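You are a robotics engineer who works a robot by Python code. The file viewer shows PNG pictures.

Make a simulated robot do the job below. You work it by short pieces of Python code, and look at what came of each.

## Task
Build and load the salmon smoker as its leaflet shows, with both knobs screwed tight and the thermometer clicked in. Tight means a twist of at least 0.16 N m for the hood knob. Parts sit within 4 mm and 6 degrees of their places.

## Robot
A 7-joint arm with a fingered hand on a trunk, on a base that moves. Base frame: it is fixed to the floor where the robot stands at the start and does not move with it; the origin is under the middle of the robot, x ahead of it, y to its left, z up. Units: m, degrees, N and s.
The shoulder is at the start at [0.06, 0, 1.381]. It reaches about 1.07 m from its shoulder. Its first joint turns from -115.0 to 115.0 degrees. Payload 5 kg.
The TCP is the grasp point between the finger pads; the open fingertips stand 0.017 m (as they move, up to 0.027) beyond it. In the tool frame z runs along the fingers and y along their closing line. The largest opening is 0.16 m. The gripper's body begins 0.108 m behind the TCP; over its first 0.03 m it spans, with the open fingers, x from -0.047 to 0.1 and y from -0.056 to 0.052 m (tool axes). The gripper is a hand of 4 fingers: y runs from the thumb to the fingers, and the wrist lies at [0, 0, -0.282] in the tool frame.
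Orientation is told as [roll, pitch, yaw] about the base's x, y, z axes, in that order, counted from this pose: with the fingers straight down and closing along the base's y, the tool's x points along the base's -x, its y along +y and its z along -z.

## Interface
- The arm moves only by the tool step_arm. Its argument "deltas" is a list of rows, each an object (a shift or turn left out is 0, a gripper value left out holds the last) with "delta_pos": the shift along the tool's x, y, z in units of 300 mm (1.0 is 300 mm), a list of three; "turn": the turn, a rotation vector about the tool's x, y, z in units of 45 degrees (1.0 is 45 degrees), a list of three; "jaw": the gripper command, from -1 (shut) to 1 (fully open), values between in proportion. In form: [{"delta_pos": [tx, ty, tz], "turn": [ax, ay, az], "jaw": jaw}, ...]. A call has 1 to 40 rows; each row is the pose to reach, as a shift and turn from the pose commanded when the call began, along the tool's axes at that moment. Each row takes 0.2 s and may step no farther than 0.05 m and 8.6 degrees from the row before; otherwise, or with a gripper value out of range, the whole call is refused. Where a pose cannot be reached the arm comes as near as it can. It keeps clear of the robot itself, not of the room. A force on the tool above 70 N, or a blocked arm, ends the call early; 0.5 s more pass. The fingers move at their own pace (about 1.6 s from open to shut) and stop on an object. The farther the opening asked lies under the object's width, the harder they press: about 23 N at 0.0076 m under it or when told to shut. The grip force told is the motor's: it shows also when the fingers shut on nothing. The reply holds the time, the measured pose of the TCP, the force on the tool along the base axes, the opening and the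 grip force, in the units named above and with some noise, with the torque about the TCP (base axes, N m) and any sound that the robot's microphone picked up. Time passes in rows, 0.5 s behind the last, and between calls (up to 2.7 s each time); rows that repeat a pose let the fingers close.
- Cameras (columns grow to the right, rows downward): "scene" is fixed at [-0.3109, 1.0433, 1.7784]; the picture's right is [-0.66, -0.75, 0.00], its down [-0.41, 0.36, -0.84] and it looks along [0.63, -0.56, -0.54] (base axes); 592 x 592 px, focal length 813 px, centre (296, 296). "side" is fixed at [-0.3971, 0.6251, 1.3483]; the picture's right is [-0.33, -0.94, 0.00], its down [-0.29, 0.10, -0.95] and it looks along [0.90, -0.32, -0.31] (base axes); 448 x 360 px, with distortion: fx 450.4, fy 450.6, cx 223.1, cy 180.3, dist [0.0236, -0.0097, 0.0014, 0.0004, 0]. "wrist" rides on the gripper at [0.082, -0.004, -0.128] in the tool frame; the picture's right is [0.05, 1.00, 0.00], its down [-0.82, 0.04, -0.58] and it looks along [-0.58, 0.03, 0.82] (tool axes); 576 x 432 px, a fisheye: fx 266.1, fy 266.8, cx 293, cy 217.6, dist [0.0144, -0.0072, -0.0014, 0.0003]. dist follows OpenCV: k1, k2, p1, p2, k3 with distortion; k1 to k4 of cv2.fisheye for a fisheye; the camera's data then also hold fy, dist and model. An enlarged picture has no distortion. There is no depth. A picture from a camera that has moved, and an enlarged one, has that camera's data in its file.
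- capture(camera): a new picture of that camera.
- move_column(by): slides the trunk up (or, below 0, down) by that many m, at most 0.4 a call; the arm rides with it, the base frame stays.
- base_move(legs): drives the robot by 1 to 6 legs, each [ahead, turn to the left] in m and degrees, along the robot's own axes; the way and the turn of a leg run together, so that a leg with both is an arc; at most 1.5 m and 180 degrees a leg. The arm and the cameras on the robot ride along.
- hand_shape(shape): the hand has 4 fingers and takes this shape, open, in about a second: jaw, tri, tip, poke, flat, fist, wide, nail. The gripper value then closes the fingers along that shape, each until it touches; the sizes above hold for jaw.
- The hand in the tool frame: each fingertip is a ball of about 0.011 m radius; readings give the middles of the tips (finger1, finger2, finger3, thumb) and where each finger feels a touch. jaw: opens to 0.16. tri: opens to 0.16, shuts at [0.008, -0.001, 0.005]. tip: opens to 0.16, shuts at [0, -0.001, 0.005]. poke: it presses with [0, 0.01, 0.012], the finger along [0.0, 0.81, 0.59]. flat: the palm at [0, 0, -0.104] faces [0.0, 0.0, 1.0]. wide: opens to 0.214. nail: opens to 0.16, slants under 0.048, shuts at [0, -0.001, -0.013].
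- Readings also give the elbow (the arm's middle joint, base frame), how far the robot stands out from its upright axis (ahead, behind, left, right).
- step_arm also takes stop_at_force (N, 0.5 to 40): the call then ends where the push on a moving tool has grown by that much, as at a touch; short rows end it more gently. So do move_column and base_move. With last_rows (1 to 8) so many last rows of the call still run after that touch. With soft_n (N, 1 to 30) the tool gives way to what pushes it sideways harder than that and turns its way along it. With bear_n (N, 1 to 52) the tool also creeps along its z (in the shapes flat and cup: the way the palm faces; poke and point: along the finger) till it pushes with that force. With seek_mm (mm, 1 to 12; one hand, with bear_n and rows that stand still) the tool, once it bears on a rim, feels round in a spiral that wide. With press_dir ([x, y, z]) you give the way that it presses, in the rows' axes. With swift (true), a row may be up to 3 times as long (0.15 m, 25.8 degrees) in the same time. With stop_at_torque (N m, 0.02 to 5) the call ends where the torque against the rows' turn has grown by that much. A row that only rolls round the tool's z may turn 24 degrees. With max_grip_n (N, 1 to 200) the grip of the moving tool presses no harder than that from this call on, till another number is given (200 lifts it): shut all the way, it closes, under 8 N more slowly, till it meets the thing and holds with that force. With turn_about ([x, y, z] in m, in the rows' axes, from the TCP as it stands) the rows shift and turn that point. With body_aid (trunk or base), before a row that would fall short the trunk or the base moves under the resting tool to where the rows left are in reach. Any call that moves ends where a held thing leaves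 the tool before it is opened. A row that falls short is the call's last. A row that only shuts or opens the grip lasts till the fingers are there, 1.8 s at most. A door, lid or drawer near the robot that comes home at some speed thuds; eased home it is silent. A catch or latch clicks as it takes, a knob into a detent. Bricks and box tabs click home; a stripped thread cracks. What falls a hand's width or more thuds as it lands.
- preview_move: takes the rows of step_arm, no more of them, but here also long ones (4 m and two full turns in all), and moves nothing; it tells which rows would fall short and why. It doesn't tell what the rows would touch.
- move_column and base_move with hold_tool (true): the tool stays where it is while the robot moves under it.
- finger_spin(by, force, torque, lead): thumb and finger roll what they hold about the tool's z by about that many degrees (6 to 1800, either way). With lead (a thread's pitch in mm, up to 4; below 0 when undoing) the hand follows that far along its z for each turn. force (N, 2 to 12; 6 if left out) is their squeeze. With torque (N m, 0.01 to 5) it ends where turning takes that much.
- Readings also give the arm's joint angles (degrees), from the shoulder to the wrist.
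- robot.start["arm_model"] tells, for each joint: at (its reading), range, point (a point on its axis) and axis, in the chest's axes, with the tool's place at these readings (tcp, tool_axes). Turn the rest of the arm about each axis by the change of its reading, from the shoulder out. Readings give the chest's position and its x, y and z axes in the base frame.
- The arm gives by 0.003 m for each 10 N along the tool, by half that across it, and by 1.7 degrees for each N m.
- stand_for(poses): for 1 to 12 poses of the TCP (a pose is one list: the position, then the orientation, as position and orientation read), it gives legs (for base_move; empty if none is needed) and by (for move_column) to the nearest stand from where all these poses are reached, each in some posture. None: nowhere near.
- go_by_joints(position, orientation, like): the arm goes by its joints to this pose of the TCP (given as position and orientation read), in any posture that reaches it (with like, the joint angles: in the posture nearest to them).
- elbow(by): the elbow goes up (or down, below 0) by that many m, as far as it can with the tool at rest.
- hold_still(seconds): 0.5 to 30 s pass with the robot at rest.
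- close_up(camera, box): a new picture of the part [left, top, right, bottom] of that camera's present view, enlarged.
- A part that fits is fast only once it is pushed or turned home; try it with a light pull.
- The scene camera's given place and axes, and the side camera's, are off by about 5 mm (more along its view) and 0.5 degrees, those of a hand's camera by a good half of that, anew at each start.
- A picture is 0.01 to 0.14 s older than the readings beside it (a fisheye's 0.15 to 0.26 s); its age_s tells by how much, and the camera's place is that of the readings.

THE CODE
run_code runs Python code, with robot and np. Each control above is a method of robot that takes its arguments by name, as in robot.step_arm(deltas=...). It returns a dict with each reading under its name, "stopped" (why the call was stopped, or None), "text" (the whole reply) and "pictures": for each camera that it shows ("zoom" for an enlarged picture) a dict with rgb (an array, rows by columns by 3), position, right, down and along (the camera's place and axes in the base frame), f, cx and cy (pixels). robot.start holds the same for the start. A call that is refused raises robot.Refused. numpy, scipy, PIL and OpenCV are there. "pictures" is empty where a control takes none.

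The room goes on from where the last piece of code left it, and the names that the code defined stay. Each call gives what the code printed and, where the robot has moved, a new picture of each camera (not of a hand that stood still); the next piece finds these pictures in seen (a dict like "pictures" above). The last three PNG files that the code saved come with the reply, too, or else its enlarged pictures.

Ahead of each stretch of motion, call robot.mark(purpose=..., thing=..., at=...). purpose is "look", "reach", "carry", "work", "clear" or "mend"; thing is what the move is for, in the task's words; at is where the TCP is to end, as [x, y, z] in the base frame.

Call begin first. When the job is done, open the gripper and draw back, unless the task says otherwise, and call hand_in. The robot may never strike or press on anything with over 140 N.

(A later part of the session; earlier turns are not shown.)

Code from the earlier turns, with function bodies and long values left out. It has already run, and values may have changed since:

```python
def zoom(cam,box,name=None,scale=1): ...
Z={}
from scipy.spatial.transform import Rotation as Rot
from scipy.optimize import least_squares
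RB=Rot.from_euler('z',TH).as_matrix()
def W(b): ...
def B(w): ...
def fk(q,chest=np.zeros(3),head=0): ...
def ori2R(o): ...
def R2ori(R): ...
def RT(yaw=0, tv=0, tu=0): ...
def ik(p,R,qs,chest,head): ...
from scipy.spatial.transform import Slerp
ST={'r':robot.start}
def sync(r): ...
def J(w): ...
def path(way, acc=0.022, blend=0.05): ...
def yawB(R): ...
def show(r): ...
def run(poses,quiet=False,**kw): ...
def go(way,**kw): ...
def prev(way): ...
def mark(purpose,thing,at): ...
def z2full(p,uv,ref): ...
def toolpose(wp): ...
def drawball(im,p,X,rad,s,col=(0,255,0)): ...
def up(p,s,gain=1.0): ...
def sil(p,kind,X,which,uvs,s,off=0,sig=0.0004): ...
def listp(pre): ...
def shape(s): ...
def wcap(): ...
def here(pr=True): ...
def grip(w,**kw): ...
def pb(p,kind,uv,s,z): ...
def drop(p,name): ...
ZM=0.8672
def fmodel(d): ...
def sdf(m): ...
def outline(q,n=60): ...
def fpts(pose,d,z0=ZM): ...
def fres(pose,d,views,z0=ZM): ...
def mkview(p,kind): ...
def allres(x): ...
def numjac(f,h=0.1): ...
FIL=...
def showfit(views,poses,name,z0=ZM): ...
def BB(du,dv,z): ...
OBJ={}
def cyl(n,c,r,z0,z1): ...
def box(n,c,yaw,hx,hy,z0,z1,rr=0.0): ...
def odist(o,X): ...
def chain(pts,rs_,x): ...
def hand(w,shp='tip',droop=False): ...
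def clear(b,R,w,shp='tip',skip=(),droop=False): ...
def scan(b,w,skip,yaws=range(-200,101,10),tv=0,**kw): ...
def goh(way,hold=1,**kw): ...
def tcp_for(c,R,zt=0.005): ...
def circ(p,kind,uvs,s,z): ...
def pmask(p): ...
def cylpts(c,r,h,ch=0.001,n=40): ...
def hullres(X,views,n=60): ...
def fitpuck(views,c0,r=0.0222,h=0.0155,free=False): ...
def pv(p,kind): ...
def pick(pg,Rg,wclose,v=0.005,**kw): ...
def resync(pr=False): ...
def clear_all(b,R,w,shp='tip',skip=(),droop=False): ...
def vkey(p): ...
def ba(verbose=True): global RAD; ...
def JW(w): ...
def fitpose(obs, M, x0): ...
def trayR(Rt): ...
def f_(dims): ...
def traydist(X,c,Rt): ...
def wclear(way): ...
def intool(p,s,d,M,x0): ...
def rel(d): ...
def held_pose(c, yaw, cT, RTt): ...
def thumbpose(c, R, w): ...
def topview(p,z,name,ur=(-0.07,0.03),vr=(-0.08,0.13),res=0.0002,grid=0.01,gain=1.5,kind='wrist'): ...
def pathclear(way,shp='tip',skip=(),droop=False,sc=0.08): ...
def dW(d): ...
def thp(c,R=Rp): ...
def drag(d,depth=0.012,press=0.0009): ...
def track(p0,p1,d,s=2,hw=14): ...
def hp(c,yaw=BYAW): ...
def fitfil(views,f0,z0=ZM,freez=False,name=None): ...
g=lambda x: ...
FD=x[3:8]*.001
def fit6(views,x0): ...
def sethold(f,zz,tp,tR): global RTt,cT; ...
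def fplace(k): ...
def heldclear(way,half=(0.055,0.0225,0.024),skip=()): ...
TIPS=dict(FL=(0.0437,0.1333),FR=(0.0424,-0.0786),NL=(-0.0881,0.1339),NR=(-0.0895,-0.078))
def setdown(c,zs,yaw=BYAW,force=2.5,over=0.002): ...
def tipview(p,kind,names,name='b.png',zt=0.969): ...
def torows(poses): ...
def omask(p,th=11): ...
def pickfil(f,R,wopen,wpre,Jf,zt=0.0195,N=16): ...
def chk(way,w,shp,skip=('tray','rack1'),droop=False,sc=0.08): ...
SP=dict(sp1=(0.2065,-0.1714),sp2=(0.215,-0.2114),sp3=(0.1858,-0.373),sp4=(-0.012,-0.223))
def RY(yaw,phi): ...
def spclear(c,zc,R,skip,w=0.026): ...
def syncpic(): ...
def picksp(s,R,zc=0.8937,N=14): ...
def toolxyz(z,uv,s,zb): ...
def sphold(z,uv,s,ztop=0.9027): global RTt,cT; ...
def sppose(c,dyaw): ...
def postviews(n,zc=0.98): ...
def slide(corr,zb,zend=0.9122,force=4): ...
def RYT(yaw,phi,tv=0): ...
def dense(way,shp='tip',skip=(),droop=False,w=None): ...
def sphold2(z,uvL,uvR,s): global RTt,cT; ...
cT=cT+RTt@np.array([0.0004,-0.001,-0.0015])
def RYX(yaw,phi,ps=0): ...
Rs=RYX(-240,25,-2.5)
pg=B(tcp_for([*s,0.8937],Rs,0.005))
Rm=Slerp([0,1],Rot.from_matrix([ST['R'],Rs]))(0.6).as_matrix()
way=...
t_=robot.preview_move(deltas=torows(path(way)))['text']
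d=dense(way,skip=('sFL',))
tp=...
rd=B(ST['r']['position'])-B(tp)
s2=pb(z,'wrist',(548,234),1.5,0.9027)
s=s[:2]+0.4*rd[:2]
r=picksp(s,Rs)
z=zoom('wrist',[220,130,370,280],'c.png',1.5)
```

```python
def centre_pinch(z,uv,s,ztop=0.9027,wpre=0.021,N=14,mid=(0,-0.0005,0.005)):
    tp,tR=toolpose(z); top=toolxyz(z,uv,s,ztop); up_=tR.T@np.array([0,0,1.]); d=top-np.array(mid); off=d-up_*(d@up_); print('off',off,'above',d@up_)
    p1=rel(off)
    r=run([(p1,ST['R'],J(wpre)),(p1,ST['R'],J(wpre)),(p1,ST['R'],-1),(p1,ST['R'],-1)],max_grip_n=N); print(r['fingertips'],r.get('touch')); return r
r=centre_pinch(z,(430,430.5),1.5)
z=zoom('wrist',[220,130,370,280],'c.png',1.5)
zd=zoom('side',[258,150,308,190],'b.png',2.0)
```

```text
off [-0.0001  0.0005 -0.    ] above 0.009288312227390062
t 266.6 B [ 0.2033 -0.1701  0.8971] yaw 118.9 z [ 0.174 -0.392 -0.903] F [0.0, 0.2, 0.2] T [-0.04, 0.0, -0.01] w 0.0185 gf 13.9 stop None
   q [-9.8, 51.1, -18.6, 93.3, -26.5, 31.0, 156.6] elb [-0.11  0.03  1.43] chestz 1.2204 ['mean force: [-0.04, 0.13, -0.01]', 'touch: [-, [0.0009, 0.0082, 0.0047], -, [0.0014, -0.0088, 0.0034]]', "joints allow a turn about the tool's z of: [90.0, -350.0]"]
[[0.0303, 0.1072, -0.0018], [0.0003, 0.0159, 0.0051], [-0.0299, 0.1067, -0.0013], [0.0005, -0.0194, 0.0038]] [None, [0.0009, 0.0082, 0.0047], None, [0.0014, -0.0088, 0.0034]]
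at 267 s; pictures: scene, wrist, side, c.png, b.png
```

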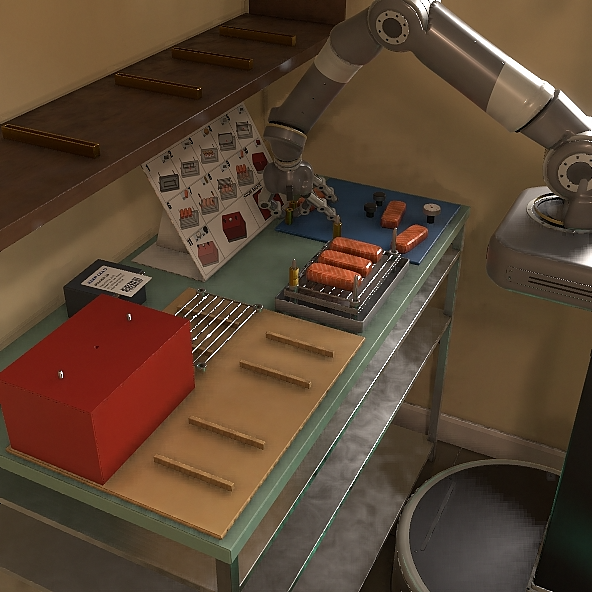

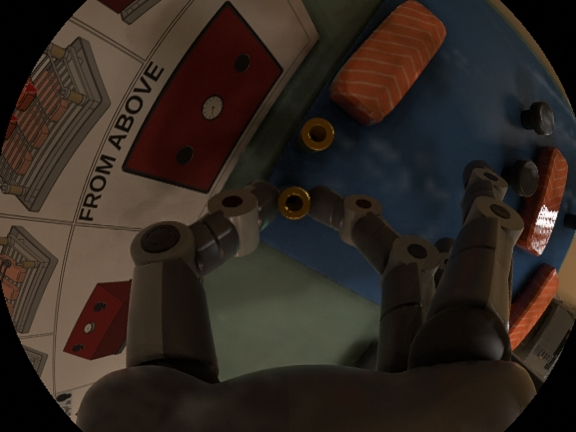

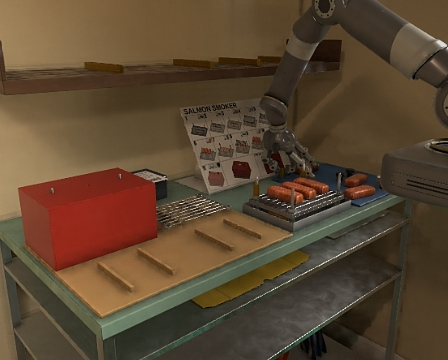

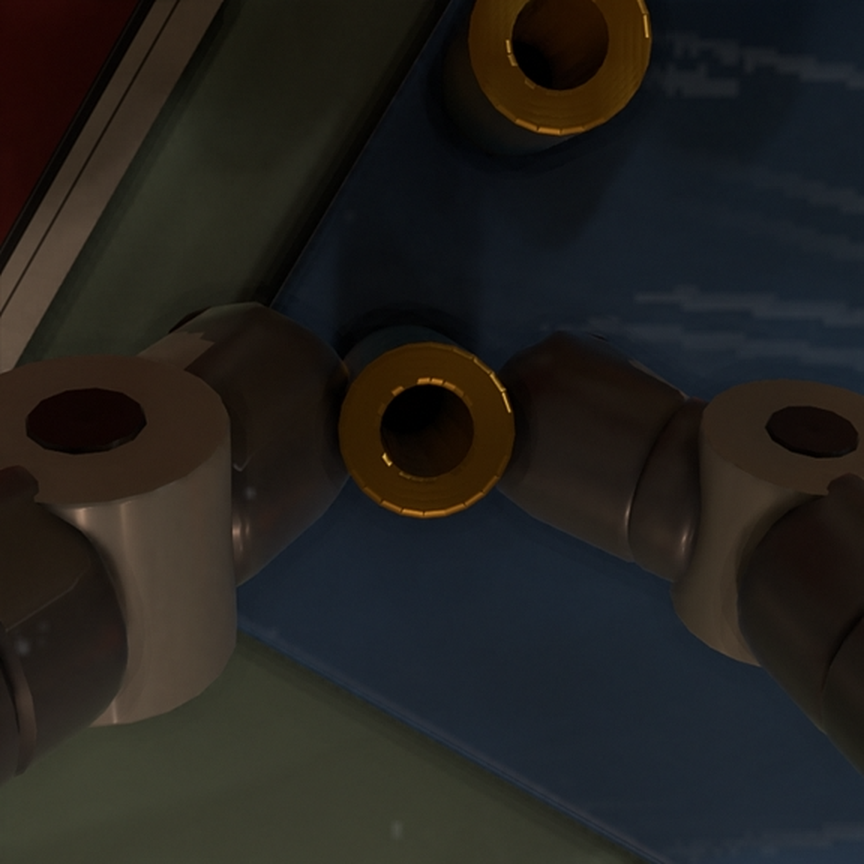

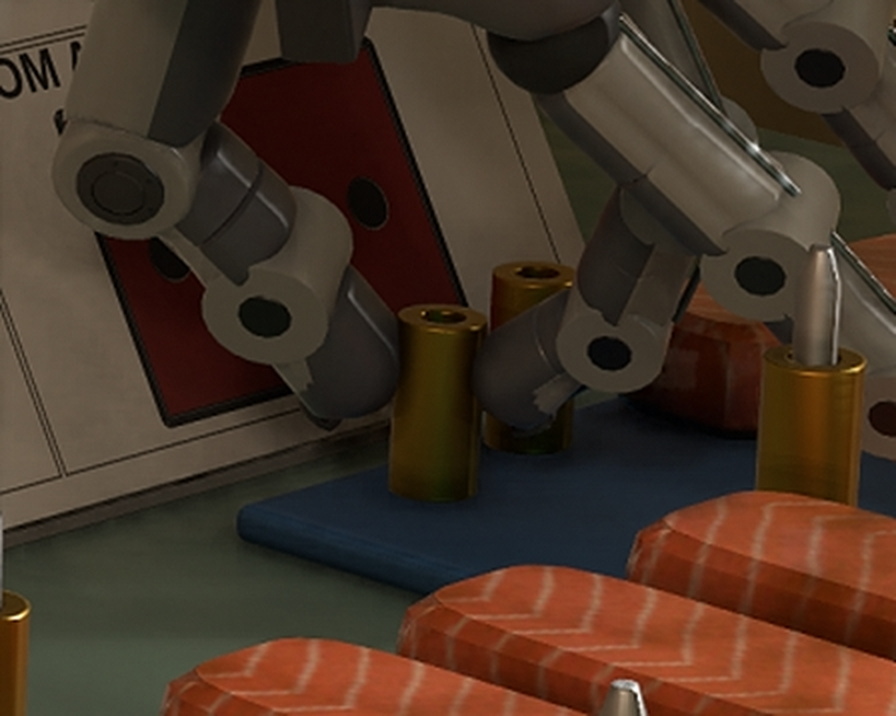

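```python
sphold(z,(427,430),1.5); del OBJ['sp1']; cyl('sp2',SP['sp2'],0.009,ZM,0.9027)
t=TIPS['NL']; dy=0
b0=B(ST['p']+ST['R']@cT)
way=[dict(**hp(b0+[-0.003,0.002,0.02],0),v=0.015,b=0.012),dict(**hp([0.14,-0.14,0.975],0),v=0.04,b=0.04),dict(**hp([0.0,0.02,1.0],dy),b=0.06),dict(**hp([t[0]+0.004,t[1]-0.004,0.998],dy),b=0.02),dict(**hp([*t,0.975],dy),v=0.01)]
d=dense(way,droop=True,w=0.018,skip=('tipNL',)); print(d); b=heldclear(way,(0.007,0.007,0.035),skip=('rack1','tray'))
print(clear_all(B(hp([*t,0.9132],dy)['p']),hp([*t,0.9132],dy)['R'],0.03,'tip',skip=('tipNL',),droop=True))
t_=robot.preview_move(deltas=torows(path(way)))['text']; print(t_[:200])
if d[0][1]>8 and b>0.004 and 'would fall short' not in t_:
    mark('carry','spacer',hp([*t,0.9135],dy)['p'])
    r=goh(way,1); print(r.get('touch'))
    tp,tR,p=here(); print('bottom',B(tp+tR@cT),B(np.array(r['position'])+ori2R(r['orientation'])@cT),t)
    z=zoom('wrist',[260,170,330,240],'c.png',1)
    postviews('NL')
```

```text
top [ 0.0042  0.     -0.004 ] bottom [-0.0108 -0.0014  0.0282]
[('sp2', 23.2), ('shelf', 27.4), ('tipFR', 34.4), ('tipNR', 44.8)]
held clearance [('tipNL', np.float64(6.0)), ('sp2', np.float64(24.5)), ('tipFR', np.float64(27.0)), ('sFR', np.float64(41.5))]
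[('rack1', np.float64(17.4)), ('tray', np.float64(23.5)), ('f1L', np.float64(25.6))]
every row is in reach
fingertips at the last pose, as now bent (base frame): [[0.552, -0.026, 1.024], [0.589, 0.059, 1.001], [0.509, 0.006, 0.997], [0.61, 0.087, 1.001]]
t 270.6 B [-0.0903  0.1341  1.0056] yaw 118.9 z [ 0.174 -0.392 -0.903] F [1.1, 0.2, -1.7] T [0.0, -0.02, 0.0] w 0.018 gf 14.4 stop None
   q [-96.7, 32.1, -61.8, 132.2, -6.0, 43.3, 171.4] elb [-0.42  0.22  1.54] chestz 1.2209 ['touch: [-, [0.0012, 0.0079, 0.0056], -, [0.0014, -0.0094, 0.004]]', "joints allow a turn about the tool's z of: [30.0, -360.0]"]
[None, [0.0012, 0.0079, 0.0056], None, [0.0014, -0.0094, 0.004]]
actual B [-0.0912  0.1347  1.005 ] yaw 119.08 z [ 0.1772 -0.388  -0.9044]  cmd [-0.0893  0.1357  1.0051]
bottom [-0.0899  0.1329  0.9749] [-0.0891  0.1322  0.9755] (-0.0881, 0.1339)
at 271 s; pictures: scene, wrist, side, c.png, a.png
```

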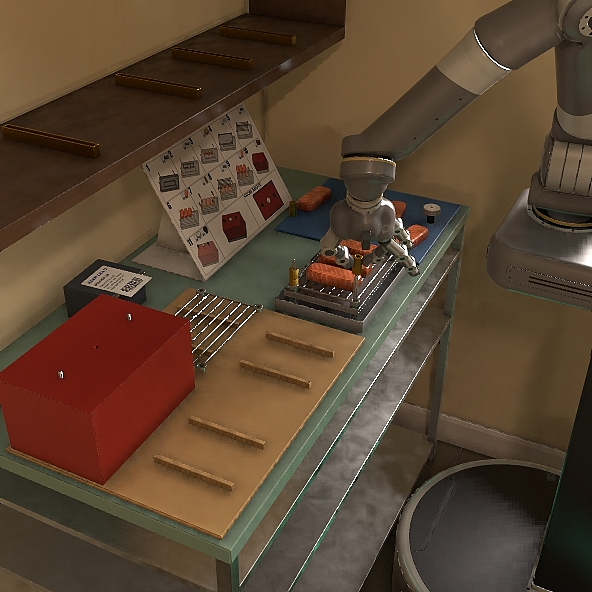

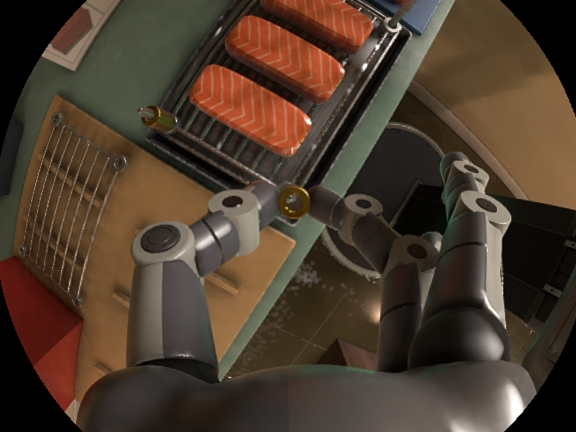

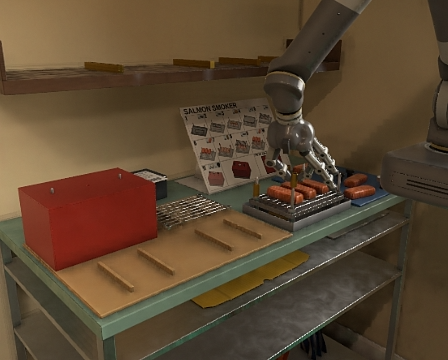

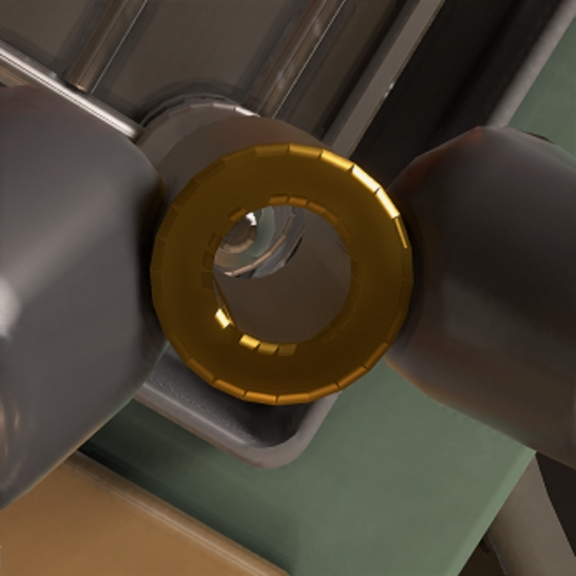

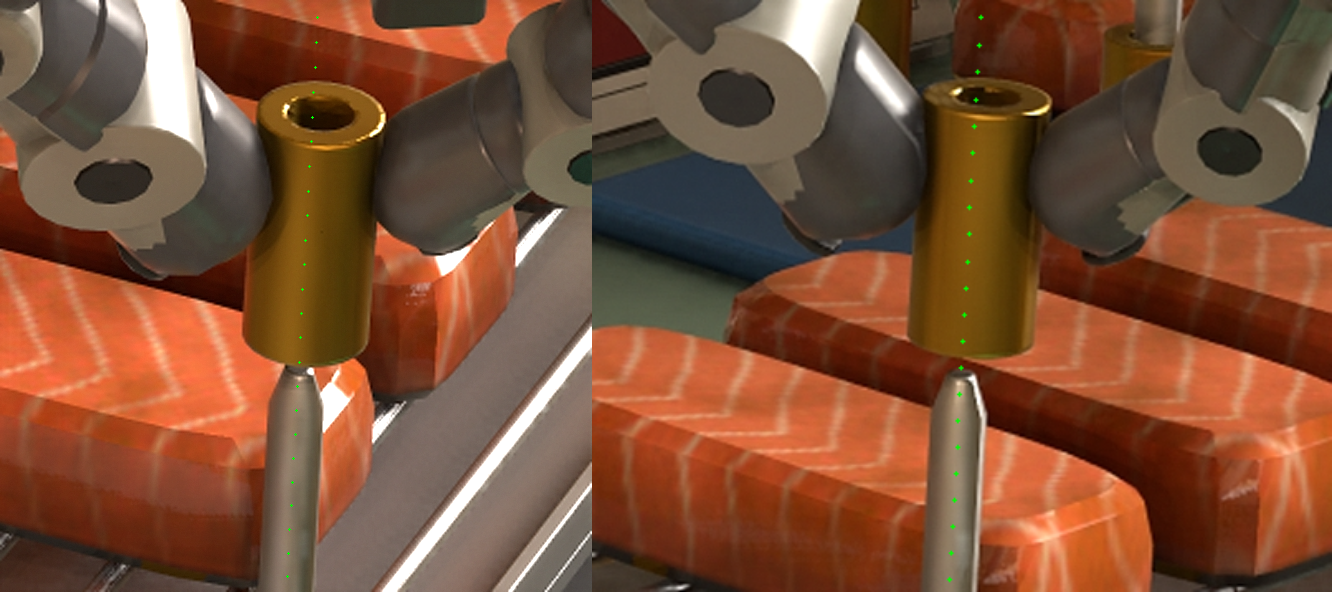

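```python
r,zb=slide((0.0007,0.0009),0.9748,zend=0.9128,force=5)
postviews('NL',0.935)
```

```text
t 274.4 B [-0.0889  0.1366  0.9434] yaw 118.8 z [ 0.173 -0.391 -0.904] F [-0.9, 0.0, 2.1] T [-0.02, -0.02, -0.01] w 0.0185 gf 13.8 stop stopped in row 15: the force on the tool changed by as much as was asked; the commanded pose now lies on the row's line, as far along as the tool got
   q [-94.5, 45.3, -59.2, 132.0, 16.7, 36.9, 158.2] elb [-0.41  0.28  1.48] chestz 1.2202 ['touch: [-, [0.0016, 0.0089, 0.0046], -, [0.001, -0.0084, 0.0039]]', "joints allow a turn about the tool's z of: [50.0, -360.0]", "stopped in row 15: the force on the tool changed by as much as was asked; the commanded pose now lies on the row's line, as far along as the tool got"]
bottom [-0.0868  0.1349  0.9124] [None, [0.0016, 0.0089, 0.0046], None, [0.001, -0.0084, 0.0039]]
at 274 s; pictures: scene, wrist, side, a.png
```

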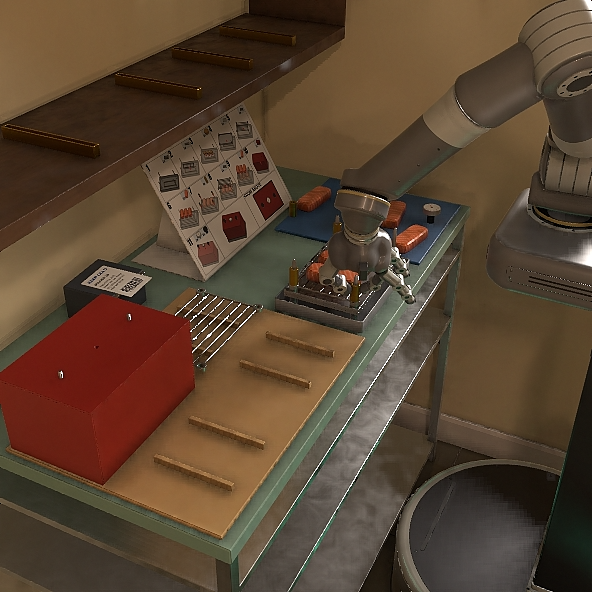

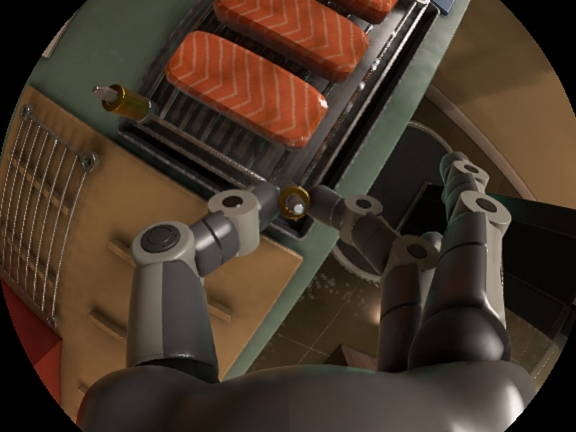

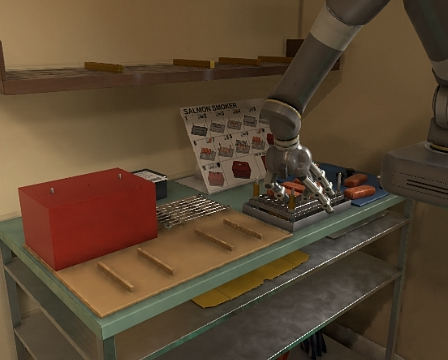

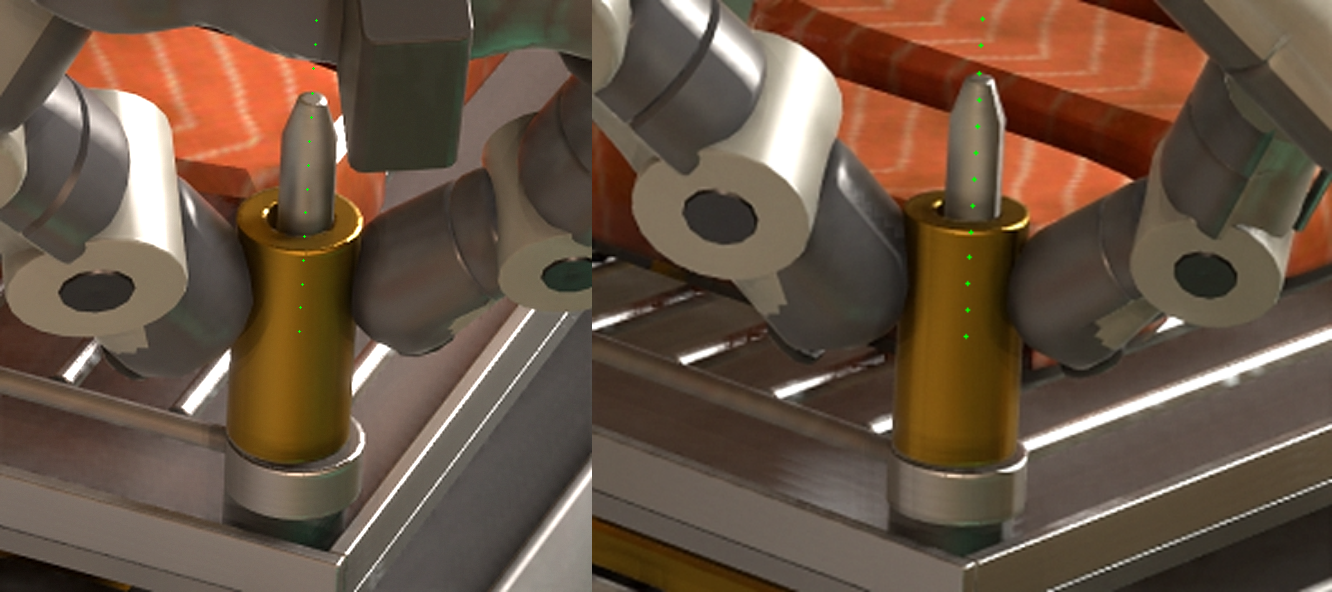

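```python
mark('clear','spacer',ST['p']+dW([0,0,0.06]))
r=run([(ST['p']+dW([0,0,0.0005]),ST['R'],J(0.03))]*2,quiet=True); print(r.get('touch'))
cyl('sNL',TIPS['NL'],0.009,0.913,0.9487)
resync()
s=SP['sp2']
Rs=RYX(-240,25,-2.5)
pg=B(tcp_for([*s,0.8937],Rs,0.005))
way=[dict(p=ST['p']+dW([0,0,0.066]),v=0.03,b=0.025),dict(p=W([0.09,-0.08,1.012]),R=Rs,b=0.05),dict(p=W(pg+[-0.025,0.01,0.065]),b=0.04),dict(p=W(pg+[0,0,0.026]),v=0.02)]
d=dense(way,skip=('sNL',)); print(d,spclear(s,0.8937,Rs,('sp2',),0.03))
t_=robot.preview_move(deltas=torows(path(way)))['text']; print(t_[:200])
if d[0][1]>7 and 'would fall short' not in t_:
    mark('reach','spacer',W(pg))
    r=goh(way,1); print(r['fingertips'],r.get('touch'))
    tp,tR,p=here()
    z=zoom('wrist',[200,100,380,280],'c.png',1.5)
```

```text
None
[('tipNL', 10.5), ('sp2', 12.6), ('shelf', 13.7), ('tipFR', 27.0)] (np.float64(0.012094352607035402), 'leaflet')
every row is in reach
fingertips at the last pose, as now bent (base frame): [[0.947, -0.238, 0.957], [0.994, -0.15, 0.921], [0.912, -0.201, 0.924], [1.026, -0.108, 0.921]]
t 279.9 B [ 0.2138 -0.2106  0.9238] yaw 118.9 z [ 0.173 -0.39  -0.905] F [-0.5, -0.6, 0.1] T [-0.01, 0.02, 0.02] w 0.03 gf 0.1 stop None
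   q [-21.3, 57.0, -42.0, 90.8, 15.0, 34.7, 119.7] elb [-0.1   0.08  1.41] chestz 1.2202 ["joints allow a turn about the tool's z of: [90.0, -340.0]"]
[[0.0305, 0.1253, -0.0147], [0.0004, 0.0252, 0.006], [-0.0305, 0.1256, -0.0148], [-0.0002, -0.027, 0.0044]] None
actual B [ 0.2127 -0.2103  0.9254] yaw 118.97 z [ 0.173  -0.3878 -0.9053]  cmd [ 0.2123 -0.2086  0.9242]
at 280 s; pictures: scene, wrist, side, c.png
```

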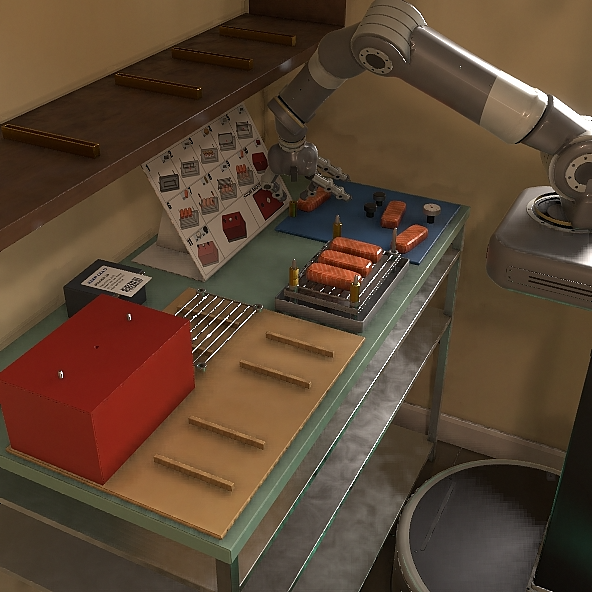

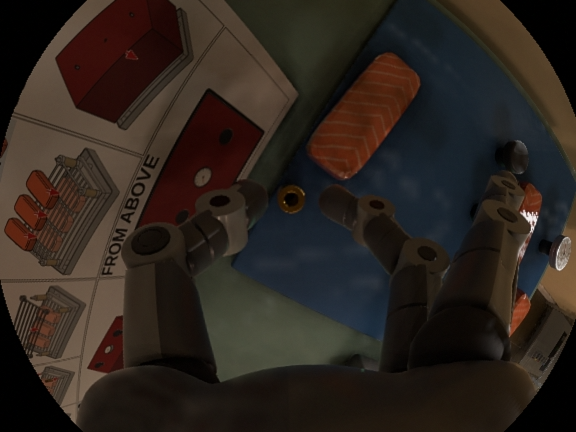

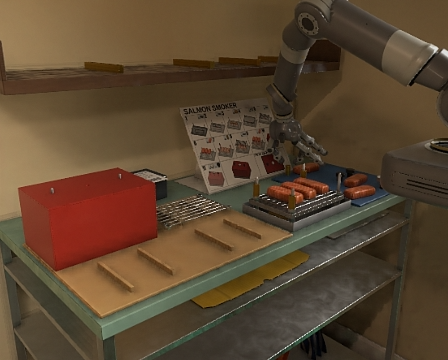

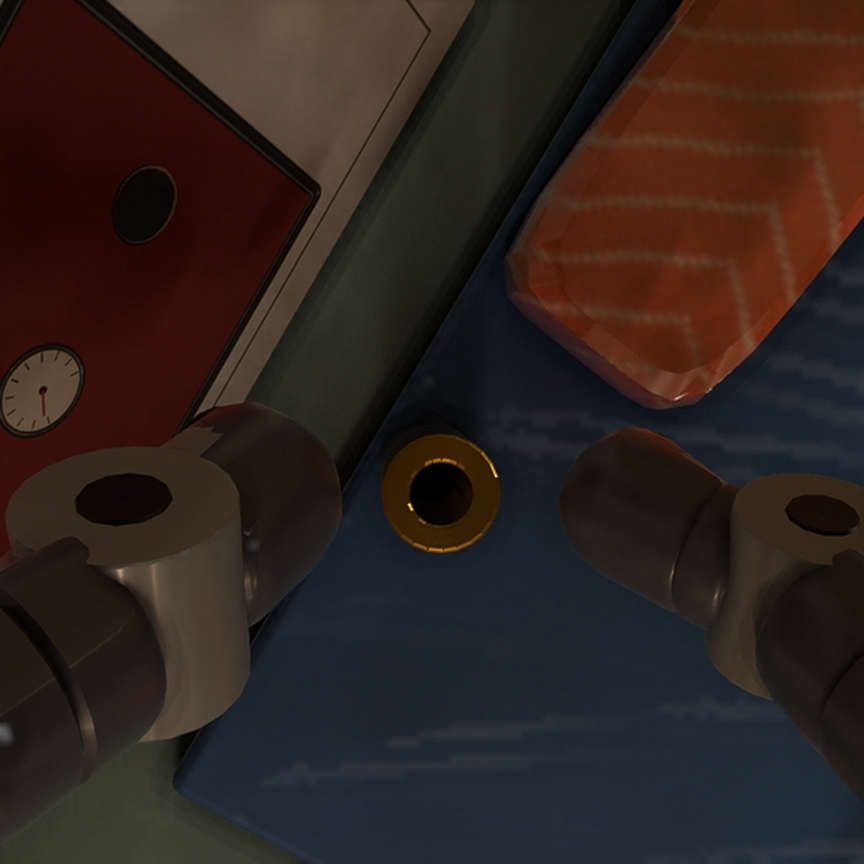

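```python
rd=B(ST['r']['position'])-B(tp)
s=pb(z,'wrist',(441.5,493),1.5,0.9027); print(s,rd); s=s[:2]+0.4*rd[:2]
zF=zoom('wrist',[280,30,450,200]); FIL['F']=fitfil([mkview(zF,'wrist')],FIL['F'],name='a.png')
r=picksp(s,Rs)
z=zoom('wrist',[220,130,370,280],'c.png',1.5)
```

```text
[ 0.2133 -0.2112  0.9027] [ 0.0011 -0.0004 -0.0016]
fillet [   0.0175   -0.0392 -291.4982] z0 0.8672 med 0.00
t 281.4 B [ 0.2127 -0.2077  0.8987] yaw 118.9 z [ 0.174 -0.389 -0.905] F [0.4, -0.5, 1.3] T [-0.01, -0.03, -0.01] w 0.03 gf 0.0 stop None
   q [-20.7, 59.4, -40.7, 90.5, 16.8, 32.1, 120.5] elb [-0.09  0.08  1.39] chestz 1.2202 ["joints allow a turn about the tool's z of: [90.0, -350.0]"]
at 281 s; pictures: scene, wrist, side, a.png, c.png
```

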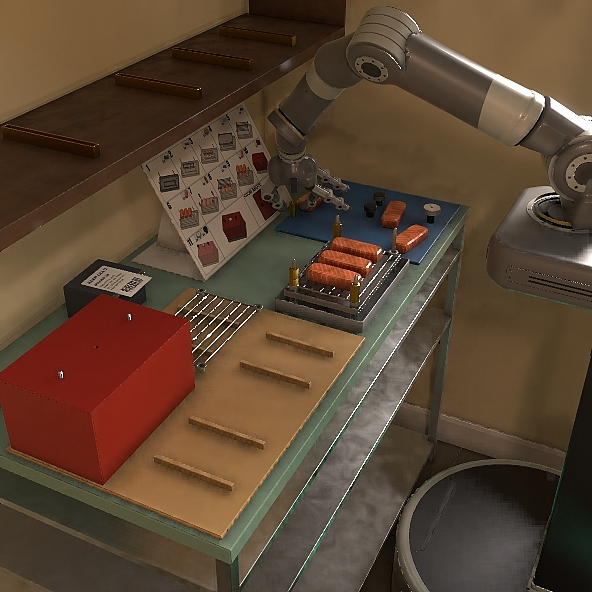

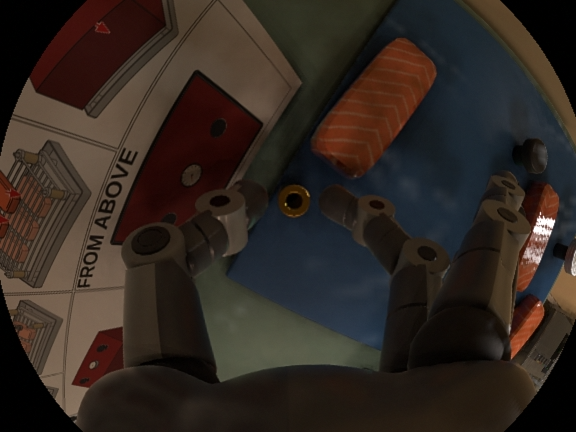

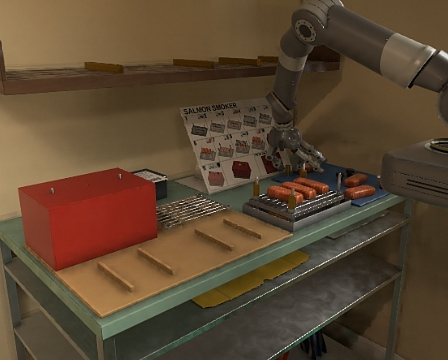

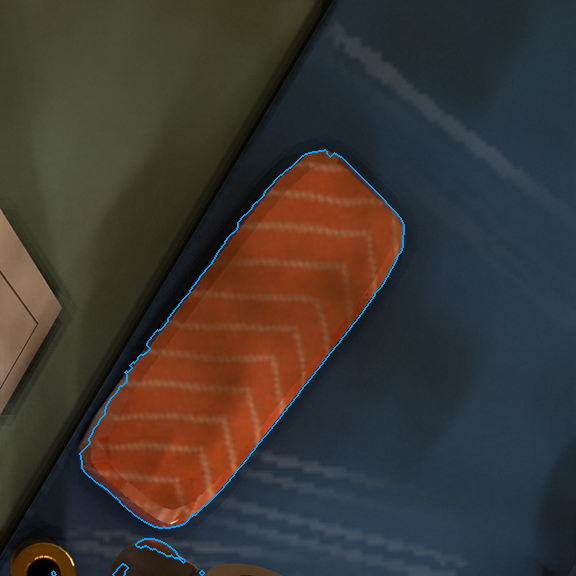

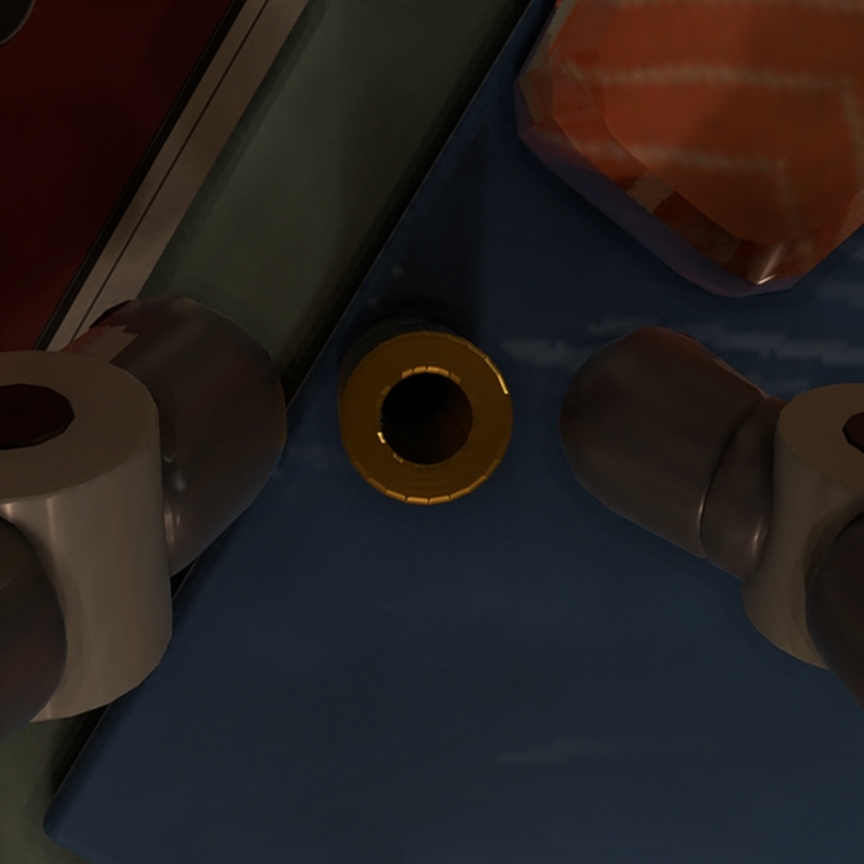

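```python
def fitfil(views,f0,z0=ZM,freez=False,name=None):
    g=lambda x: fres([x[0]*.001,x[1]*.001,x[2]],FD,views,x[3]*.001 if freez else z0)
    x=np.array([f0[0]*1000,f0[1]*1000,f0[2]]+([z0*1000] if freez else [])); lo=x-10; hi=x+10
    for fs in (1.5,0.5): rr=least_squares(g,x,jac=numjac(g),loss='cauchy',f_scale=fs,max_nfev=25,bounds=(lo,hi)); x=rr.x
    f=np.array([x[0]*.001,x[1]*.001,x[2]]); zz=x[3]*.001 if freez else z0
    print('fillet',f,'z0 %.4f'%zz,'med %.2f'%np.median(np.abs(rr.fun)))
    if name: showfit(views,[f],name,zz)
    return (f,zz) if freez else f
FIL['F']=fitfil([mkview(zF,'wrist')],[0.1992,-0.3007,-96.5])
r=centre_pinch(z,(426,418),1.5)
z=zoom('wrist',[220,130,370,280],'c.png',1.5)
```

```text
fillet [  0.196   -0.2981 -95.9896] z0 0.8672 med 0.27
off [0.001  0.     0.0005] above 0.008943389565775067
t 283.1 B [ 0.2133 -0.2089  0.8974] yaw 118.9 z [ 0.174 -0.389 -0.905] F [-0.1, 0.4, -0.5] T [0.0, -0.02, -0.01] w 0.0129 gf 13.9 stop None
   q [-20.5, 59.5, -40.7, 90.3, 16.8, 32.2, 120.4] elb [-0.09  0.08  1.39] chestz 1.2202 ['mean force: [-0.18, 0.22, -0.1]', 'touch: [-, [0.0001, 0.0081, 0.0057], -, [-0.0002, -0.009, 0.0041]]', "joints allow a turn about the tool's z of: [90.0, -350.0]"]
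[[0.0304, 0.1133, -0.0054], [-0.0001, 0.0162, 0.006], [-0.0298, 0.1146, -0.0058], [-0.0003, -0.0186, 0.0037]] [None, [0.0001, 0.0081, 0.0057], None, [-0.0002, -0.009, 0.0041]]
at 283 s; pictures: scene, wrist, side, c.png
```

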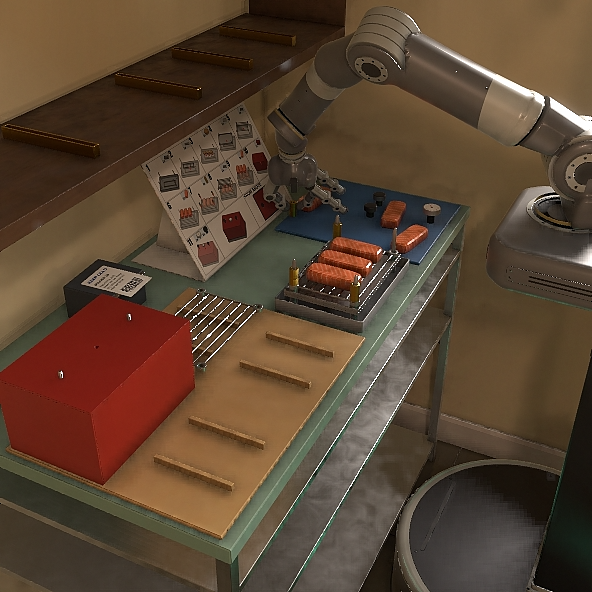

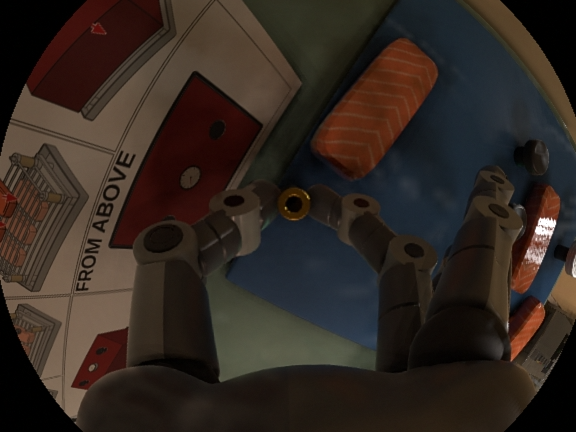

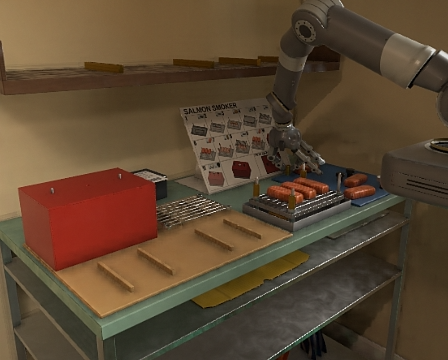

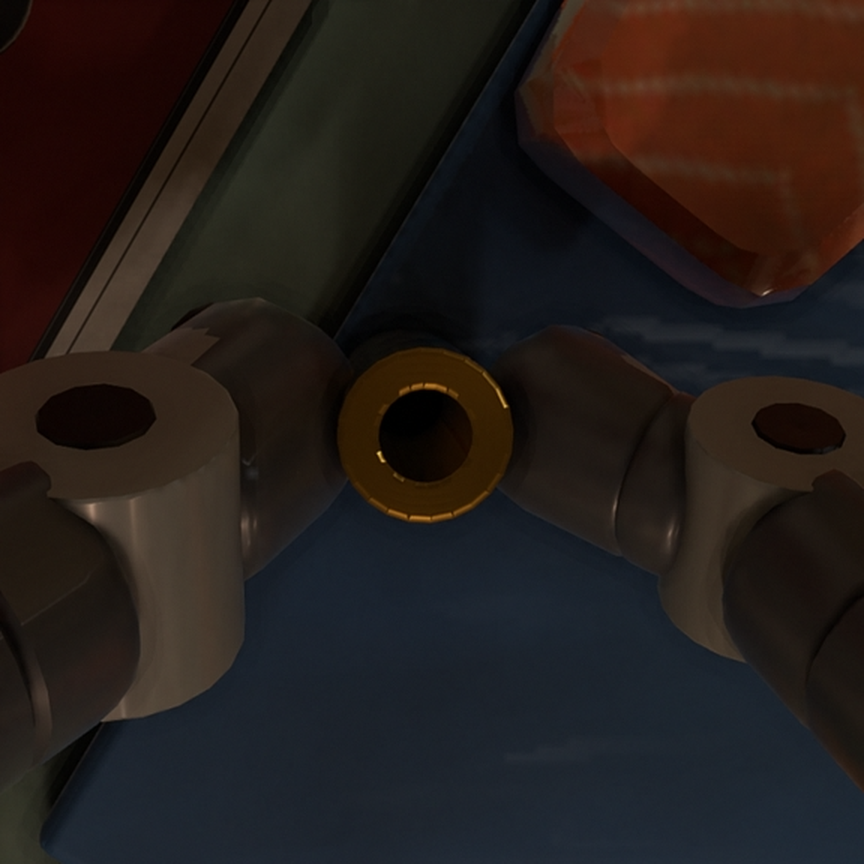

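```python
sphold(z,(425,435),1.5); del OBJ['sp2']
t=TIPS['NR']
for dy in (-20,-30,-40): print(dy,clear_all(B(hp([*t,0.9132],dy)['p']),hp([*t,0.9132],dy)['R'],0.03,'tip',skip=('tipNR',),droop=True))
dy=-30
b0=B(ST['p']+ST['R']@cT)
way=[dict(**hp(b0+[-0.003,0.002,0.018],0),v=0.015,b=0.012),dict(**hp([0.14,-0.18,0.965],-5),v=0.04,b=0.04),dict(**hp([0.02,-0.13,1.0],dy*0.7),b=0.05),dict(**hp([t[0]+0.004,t[1]-0.002,0.998],dy),b=0.02),dict(**hp([*t,0.975],dy),v=0.01)]
d=dense(way,droop=True,w=0.018,skip=('tipNR',)); print(d); b=heldclear(way,(0.007,0.007,0.035),skip=('rack1','tray'))
t_=robot.preview_move(deltas=torows(path(way+[dict(**hp([*t,0.913],dy))])))['text']; print(t_[:300])
if d[0][1]>8 and b>0.004 and 'would fall short' not in t_:
    mark('carry','spacer',hp([*t,0.9135],dy)['p'])
    r=goh(way,1); print(r.get('touch'))
    tp,tR,p=here(); print('bottom',B(tp+tR@cT),B(np.array(r['position'])+ori2R(r['orientation'])@cT),t)
    z=zoom('wrist',[260,170,330,240],'c.png',1)
    postviews('NR')
```

```text
top [ 0.0036 -0.0002 -0.0039] bottom [-0.0115 -0.0016  0.0282]
-20 [('f1R', np.float64(8.3)), ('rack1', np.float64(15.3)), ('tray', np.float64(23.8))]
-30 [('f1R', np.float64(12.7)), ('rack1', np.float64(15.3)), ('tray', np.float64(23.8))]
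-40 [('rack1', np.float64(15.5)), ('f1R', np.float64(17.3)), ('tray', np.float64(23.8))]
[('shelf', 21.3), ('F', 22.0), ('tipFR', 55.0), ('f1R', 60.1)]
held clearance [('tipNR', np.float64(6.0)), ('F', np.float64(29.0)), ('f1R', np.float64(48.6)), ('tipFR', np.float64(51.7))]
every row is in reach
fingertips at the last pose, as now bent (base frame): [[0.582, -0.186, 0.966], [0.663, -0.13, 0.939], [0.56, -0.136, 0.942], [0.695, -0.116, 0.94]]
t 286.0 B [-0.0894 -0.0765  1.005 ] yaw 89.1 z [-0.042 -0.427 -0.903] F [0.1, 0.1, -1.3] T [-0.01, 0.0, 0.03] w 0.0123 gf 14.1 stop None
   q [-75.2, 40.4, -75.0, 137.0, 12.0, 42.8, 151.9] elb [-0.33  0.23  1.51] chestz 1.2203 ['touch: [-, [-0.0003, 0.0081, 0.006], -, [0.0, -0.0089, 0.0043]]', "joints allow a turn about the tool's z of: [80.0, -360.0]"]
[None, [-0.0003, 0.0081, 0.006], None, [0.0, -0.0089, 0.0043]]
actual B [-0.0904 -0.0769  1.0064] yaw 89.23 z [-0.0413 -0.4249 -0.9043]  cmd [-0.0898 -0.0764  1.0055]
bottom [-0.0901 -0.0785  0.9759] [-0.089  -0.0782  0.9746] (-0.0895, -0.078)
at 286 s; pictures: scene, wrist, side, c.png, a.png
```

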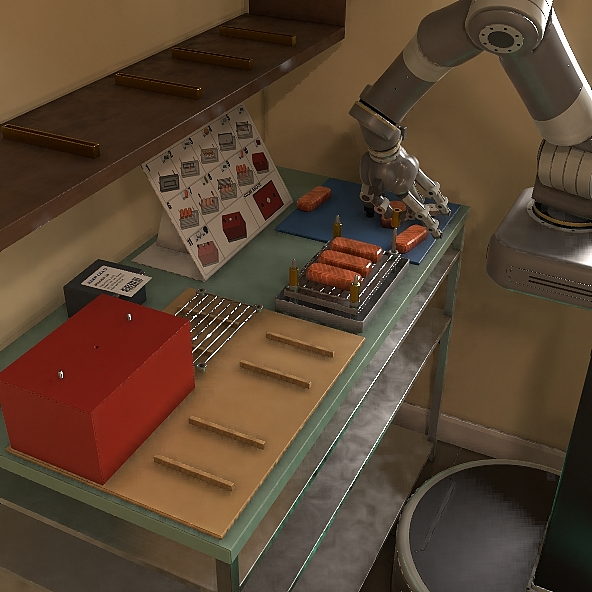

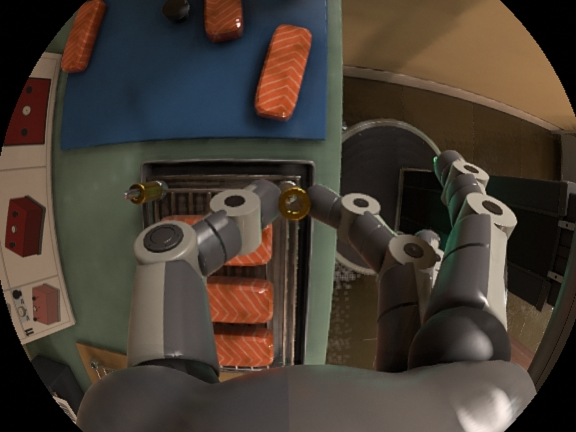

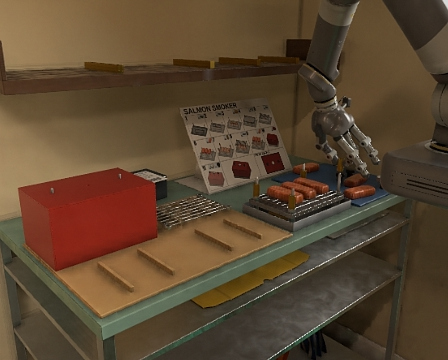

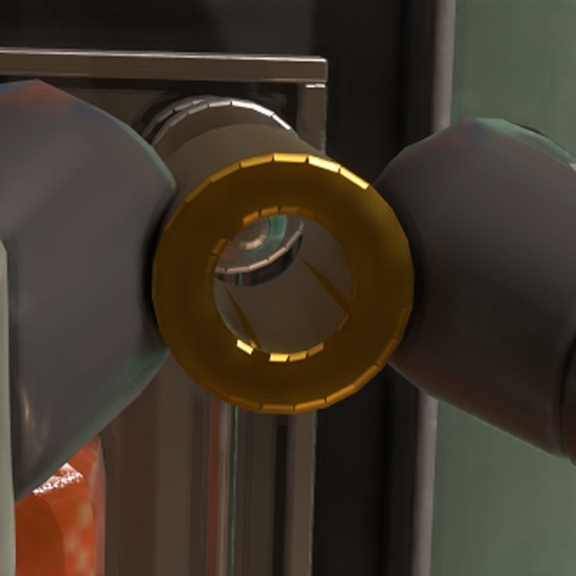

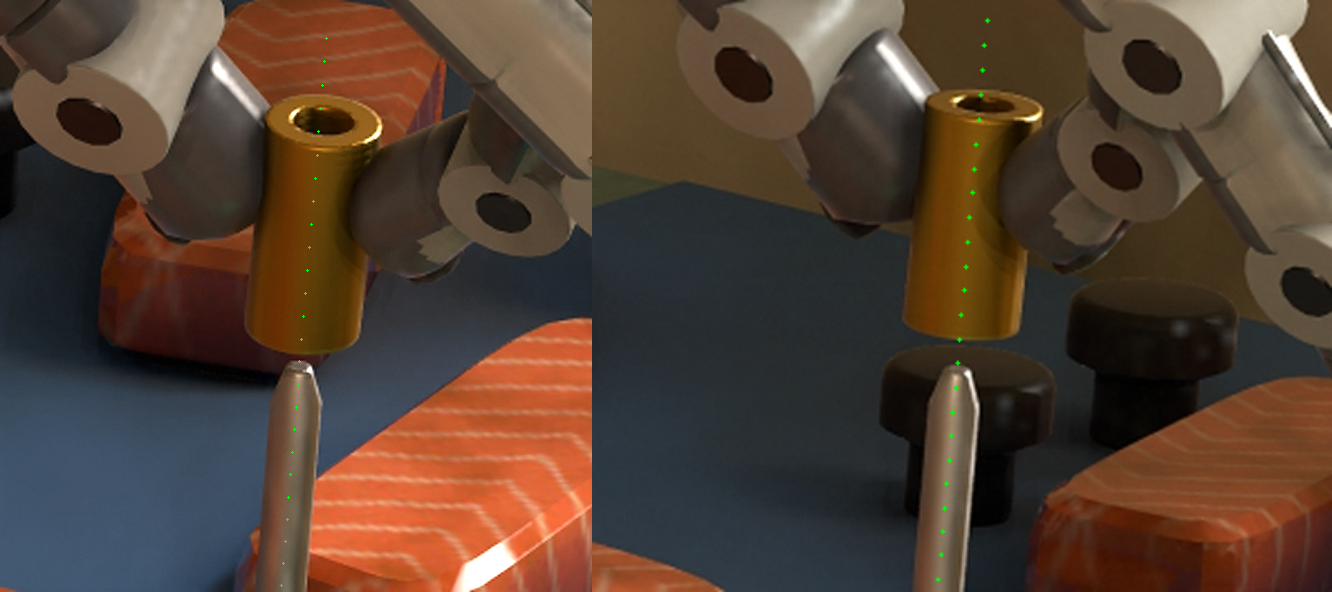

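```python
r,zb=slide((0.0001,0.0002),0.9757,zend=0.913,force=5)
postviews('NR',0.935)
if zb[2]<0.916:
    mark('clear','spacer',ST['p']+dW([0,0,0.06]))
    r=run([(ST['p']+dW([0,0,0.0005]),ST['R'],J(0.032))]*2); print(r.get('touch'))
    cyl('sNR',TIPS['NR'],0.009,0.913,0.9487)
zs=zoom('scene',[150,270,290,410],'b.png',2); zd=zoom('side',[140,175,240,255],'c.png',2.5)
```

```text
t 289.4 B [-0.0913 -0.0766  0.9434] yaw 89.3 z [-0.042 -0.426 -0.904] F [1.2, 0.2, 0.4] T [-0.02, 0.03, 0.0] w 0.0125 gf 13.6 stop None
   q [-66.9, 46.2, -63.4, 137.4, 24.8, 34.0, 149.4] elb [-0.28  0.24  1.47] chestz 1.2201 ['touch: [-, [0.0004, 0.0077, 0.006], -, [-0.0003, -0.0099, 0.0039]]', "joints allow a turn about the tool's z of: [80.0, -360.0]"]
bottom [-0.0906 -0.0773  0.9116] [None, [0.0004, 0.0077, 0.006], None, [-0.0003, -0.0099, 0.0039]]
t 291.1 B [-0.0914 -0.0744  0.9431] yaw 89.2 z [-0.041 -0.426 -0.904] F [0.5, 0.2, 0.3] T [0.01, 0.01, -0.01] w 0.0316 gf 0.0 stop None
   q [-67.0, 46.1, -63.5, 137.4, 24.7, 34.1, 149.5] elb [-0.28  0.24  1.48] chestz 1.2201 ["joints allow a turn about the tool's z of: [80.0, -360.0]"]
None
at 291 s; pictures: scene, wrist, side, a.png, b.png, c.png
```

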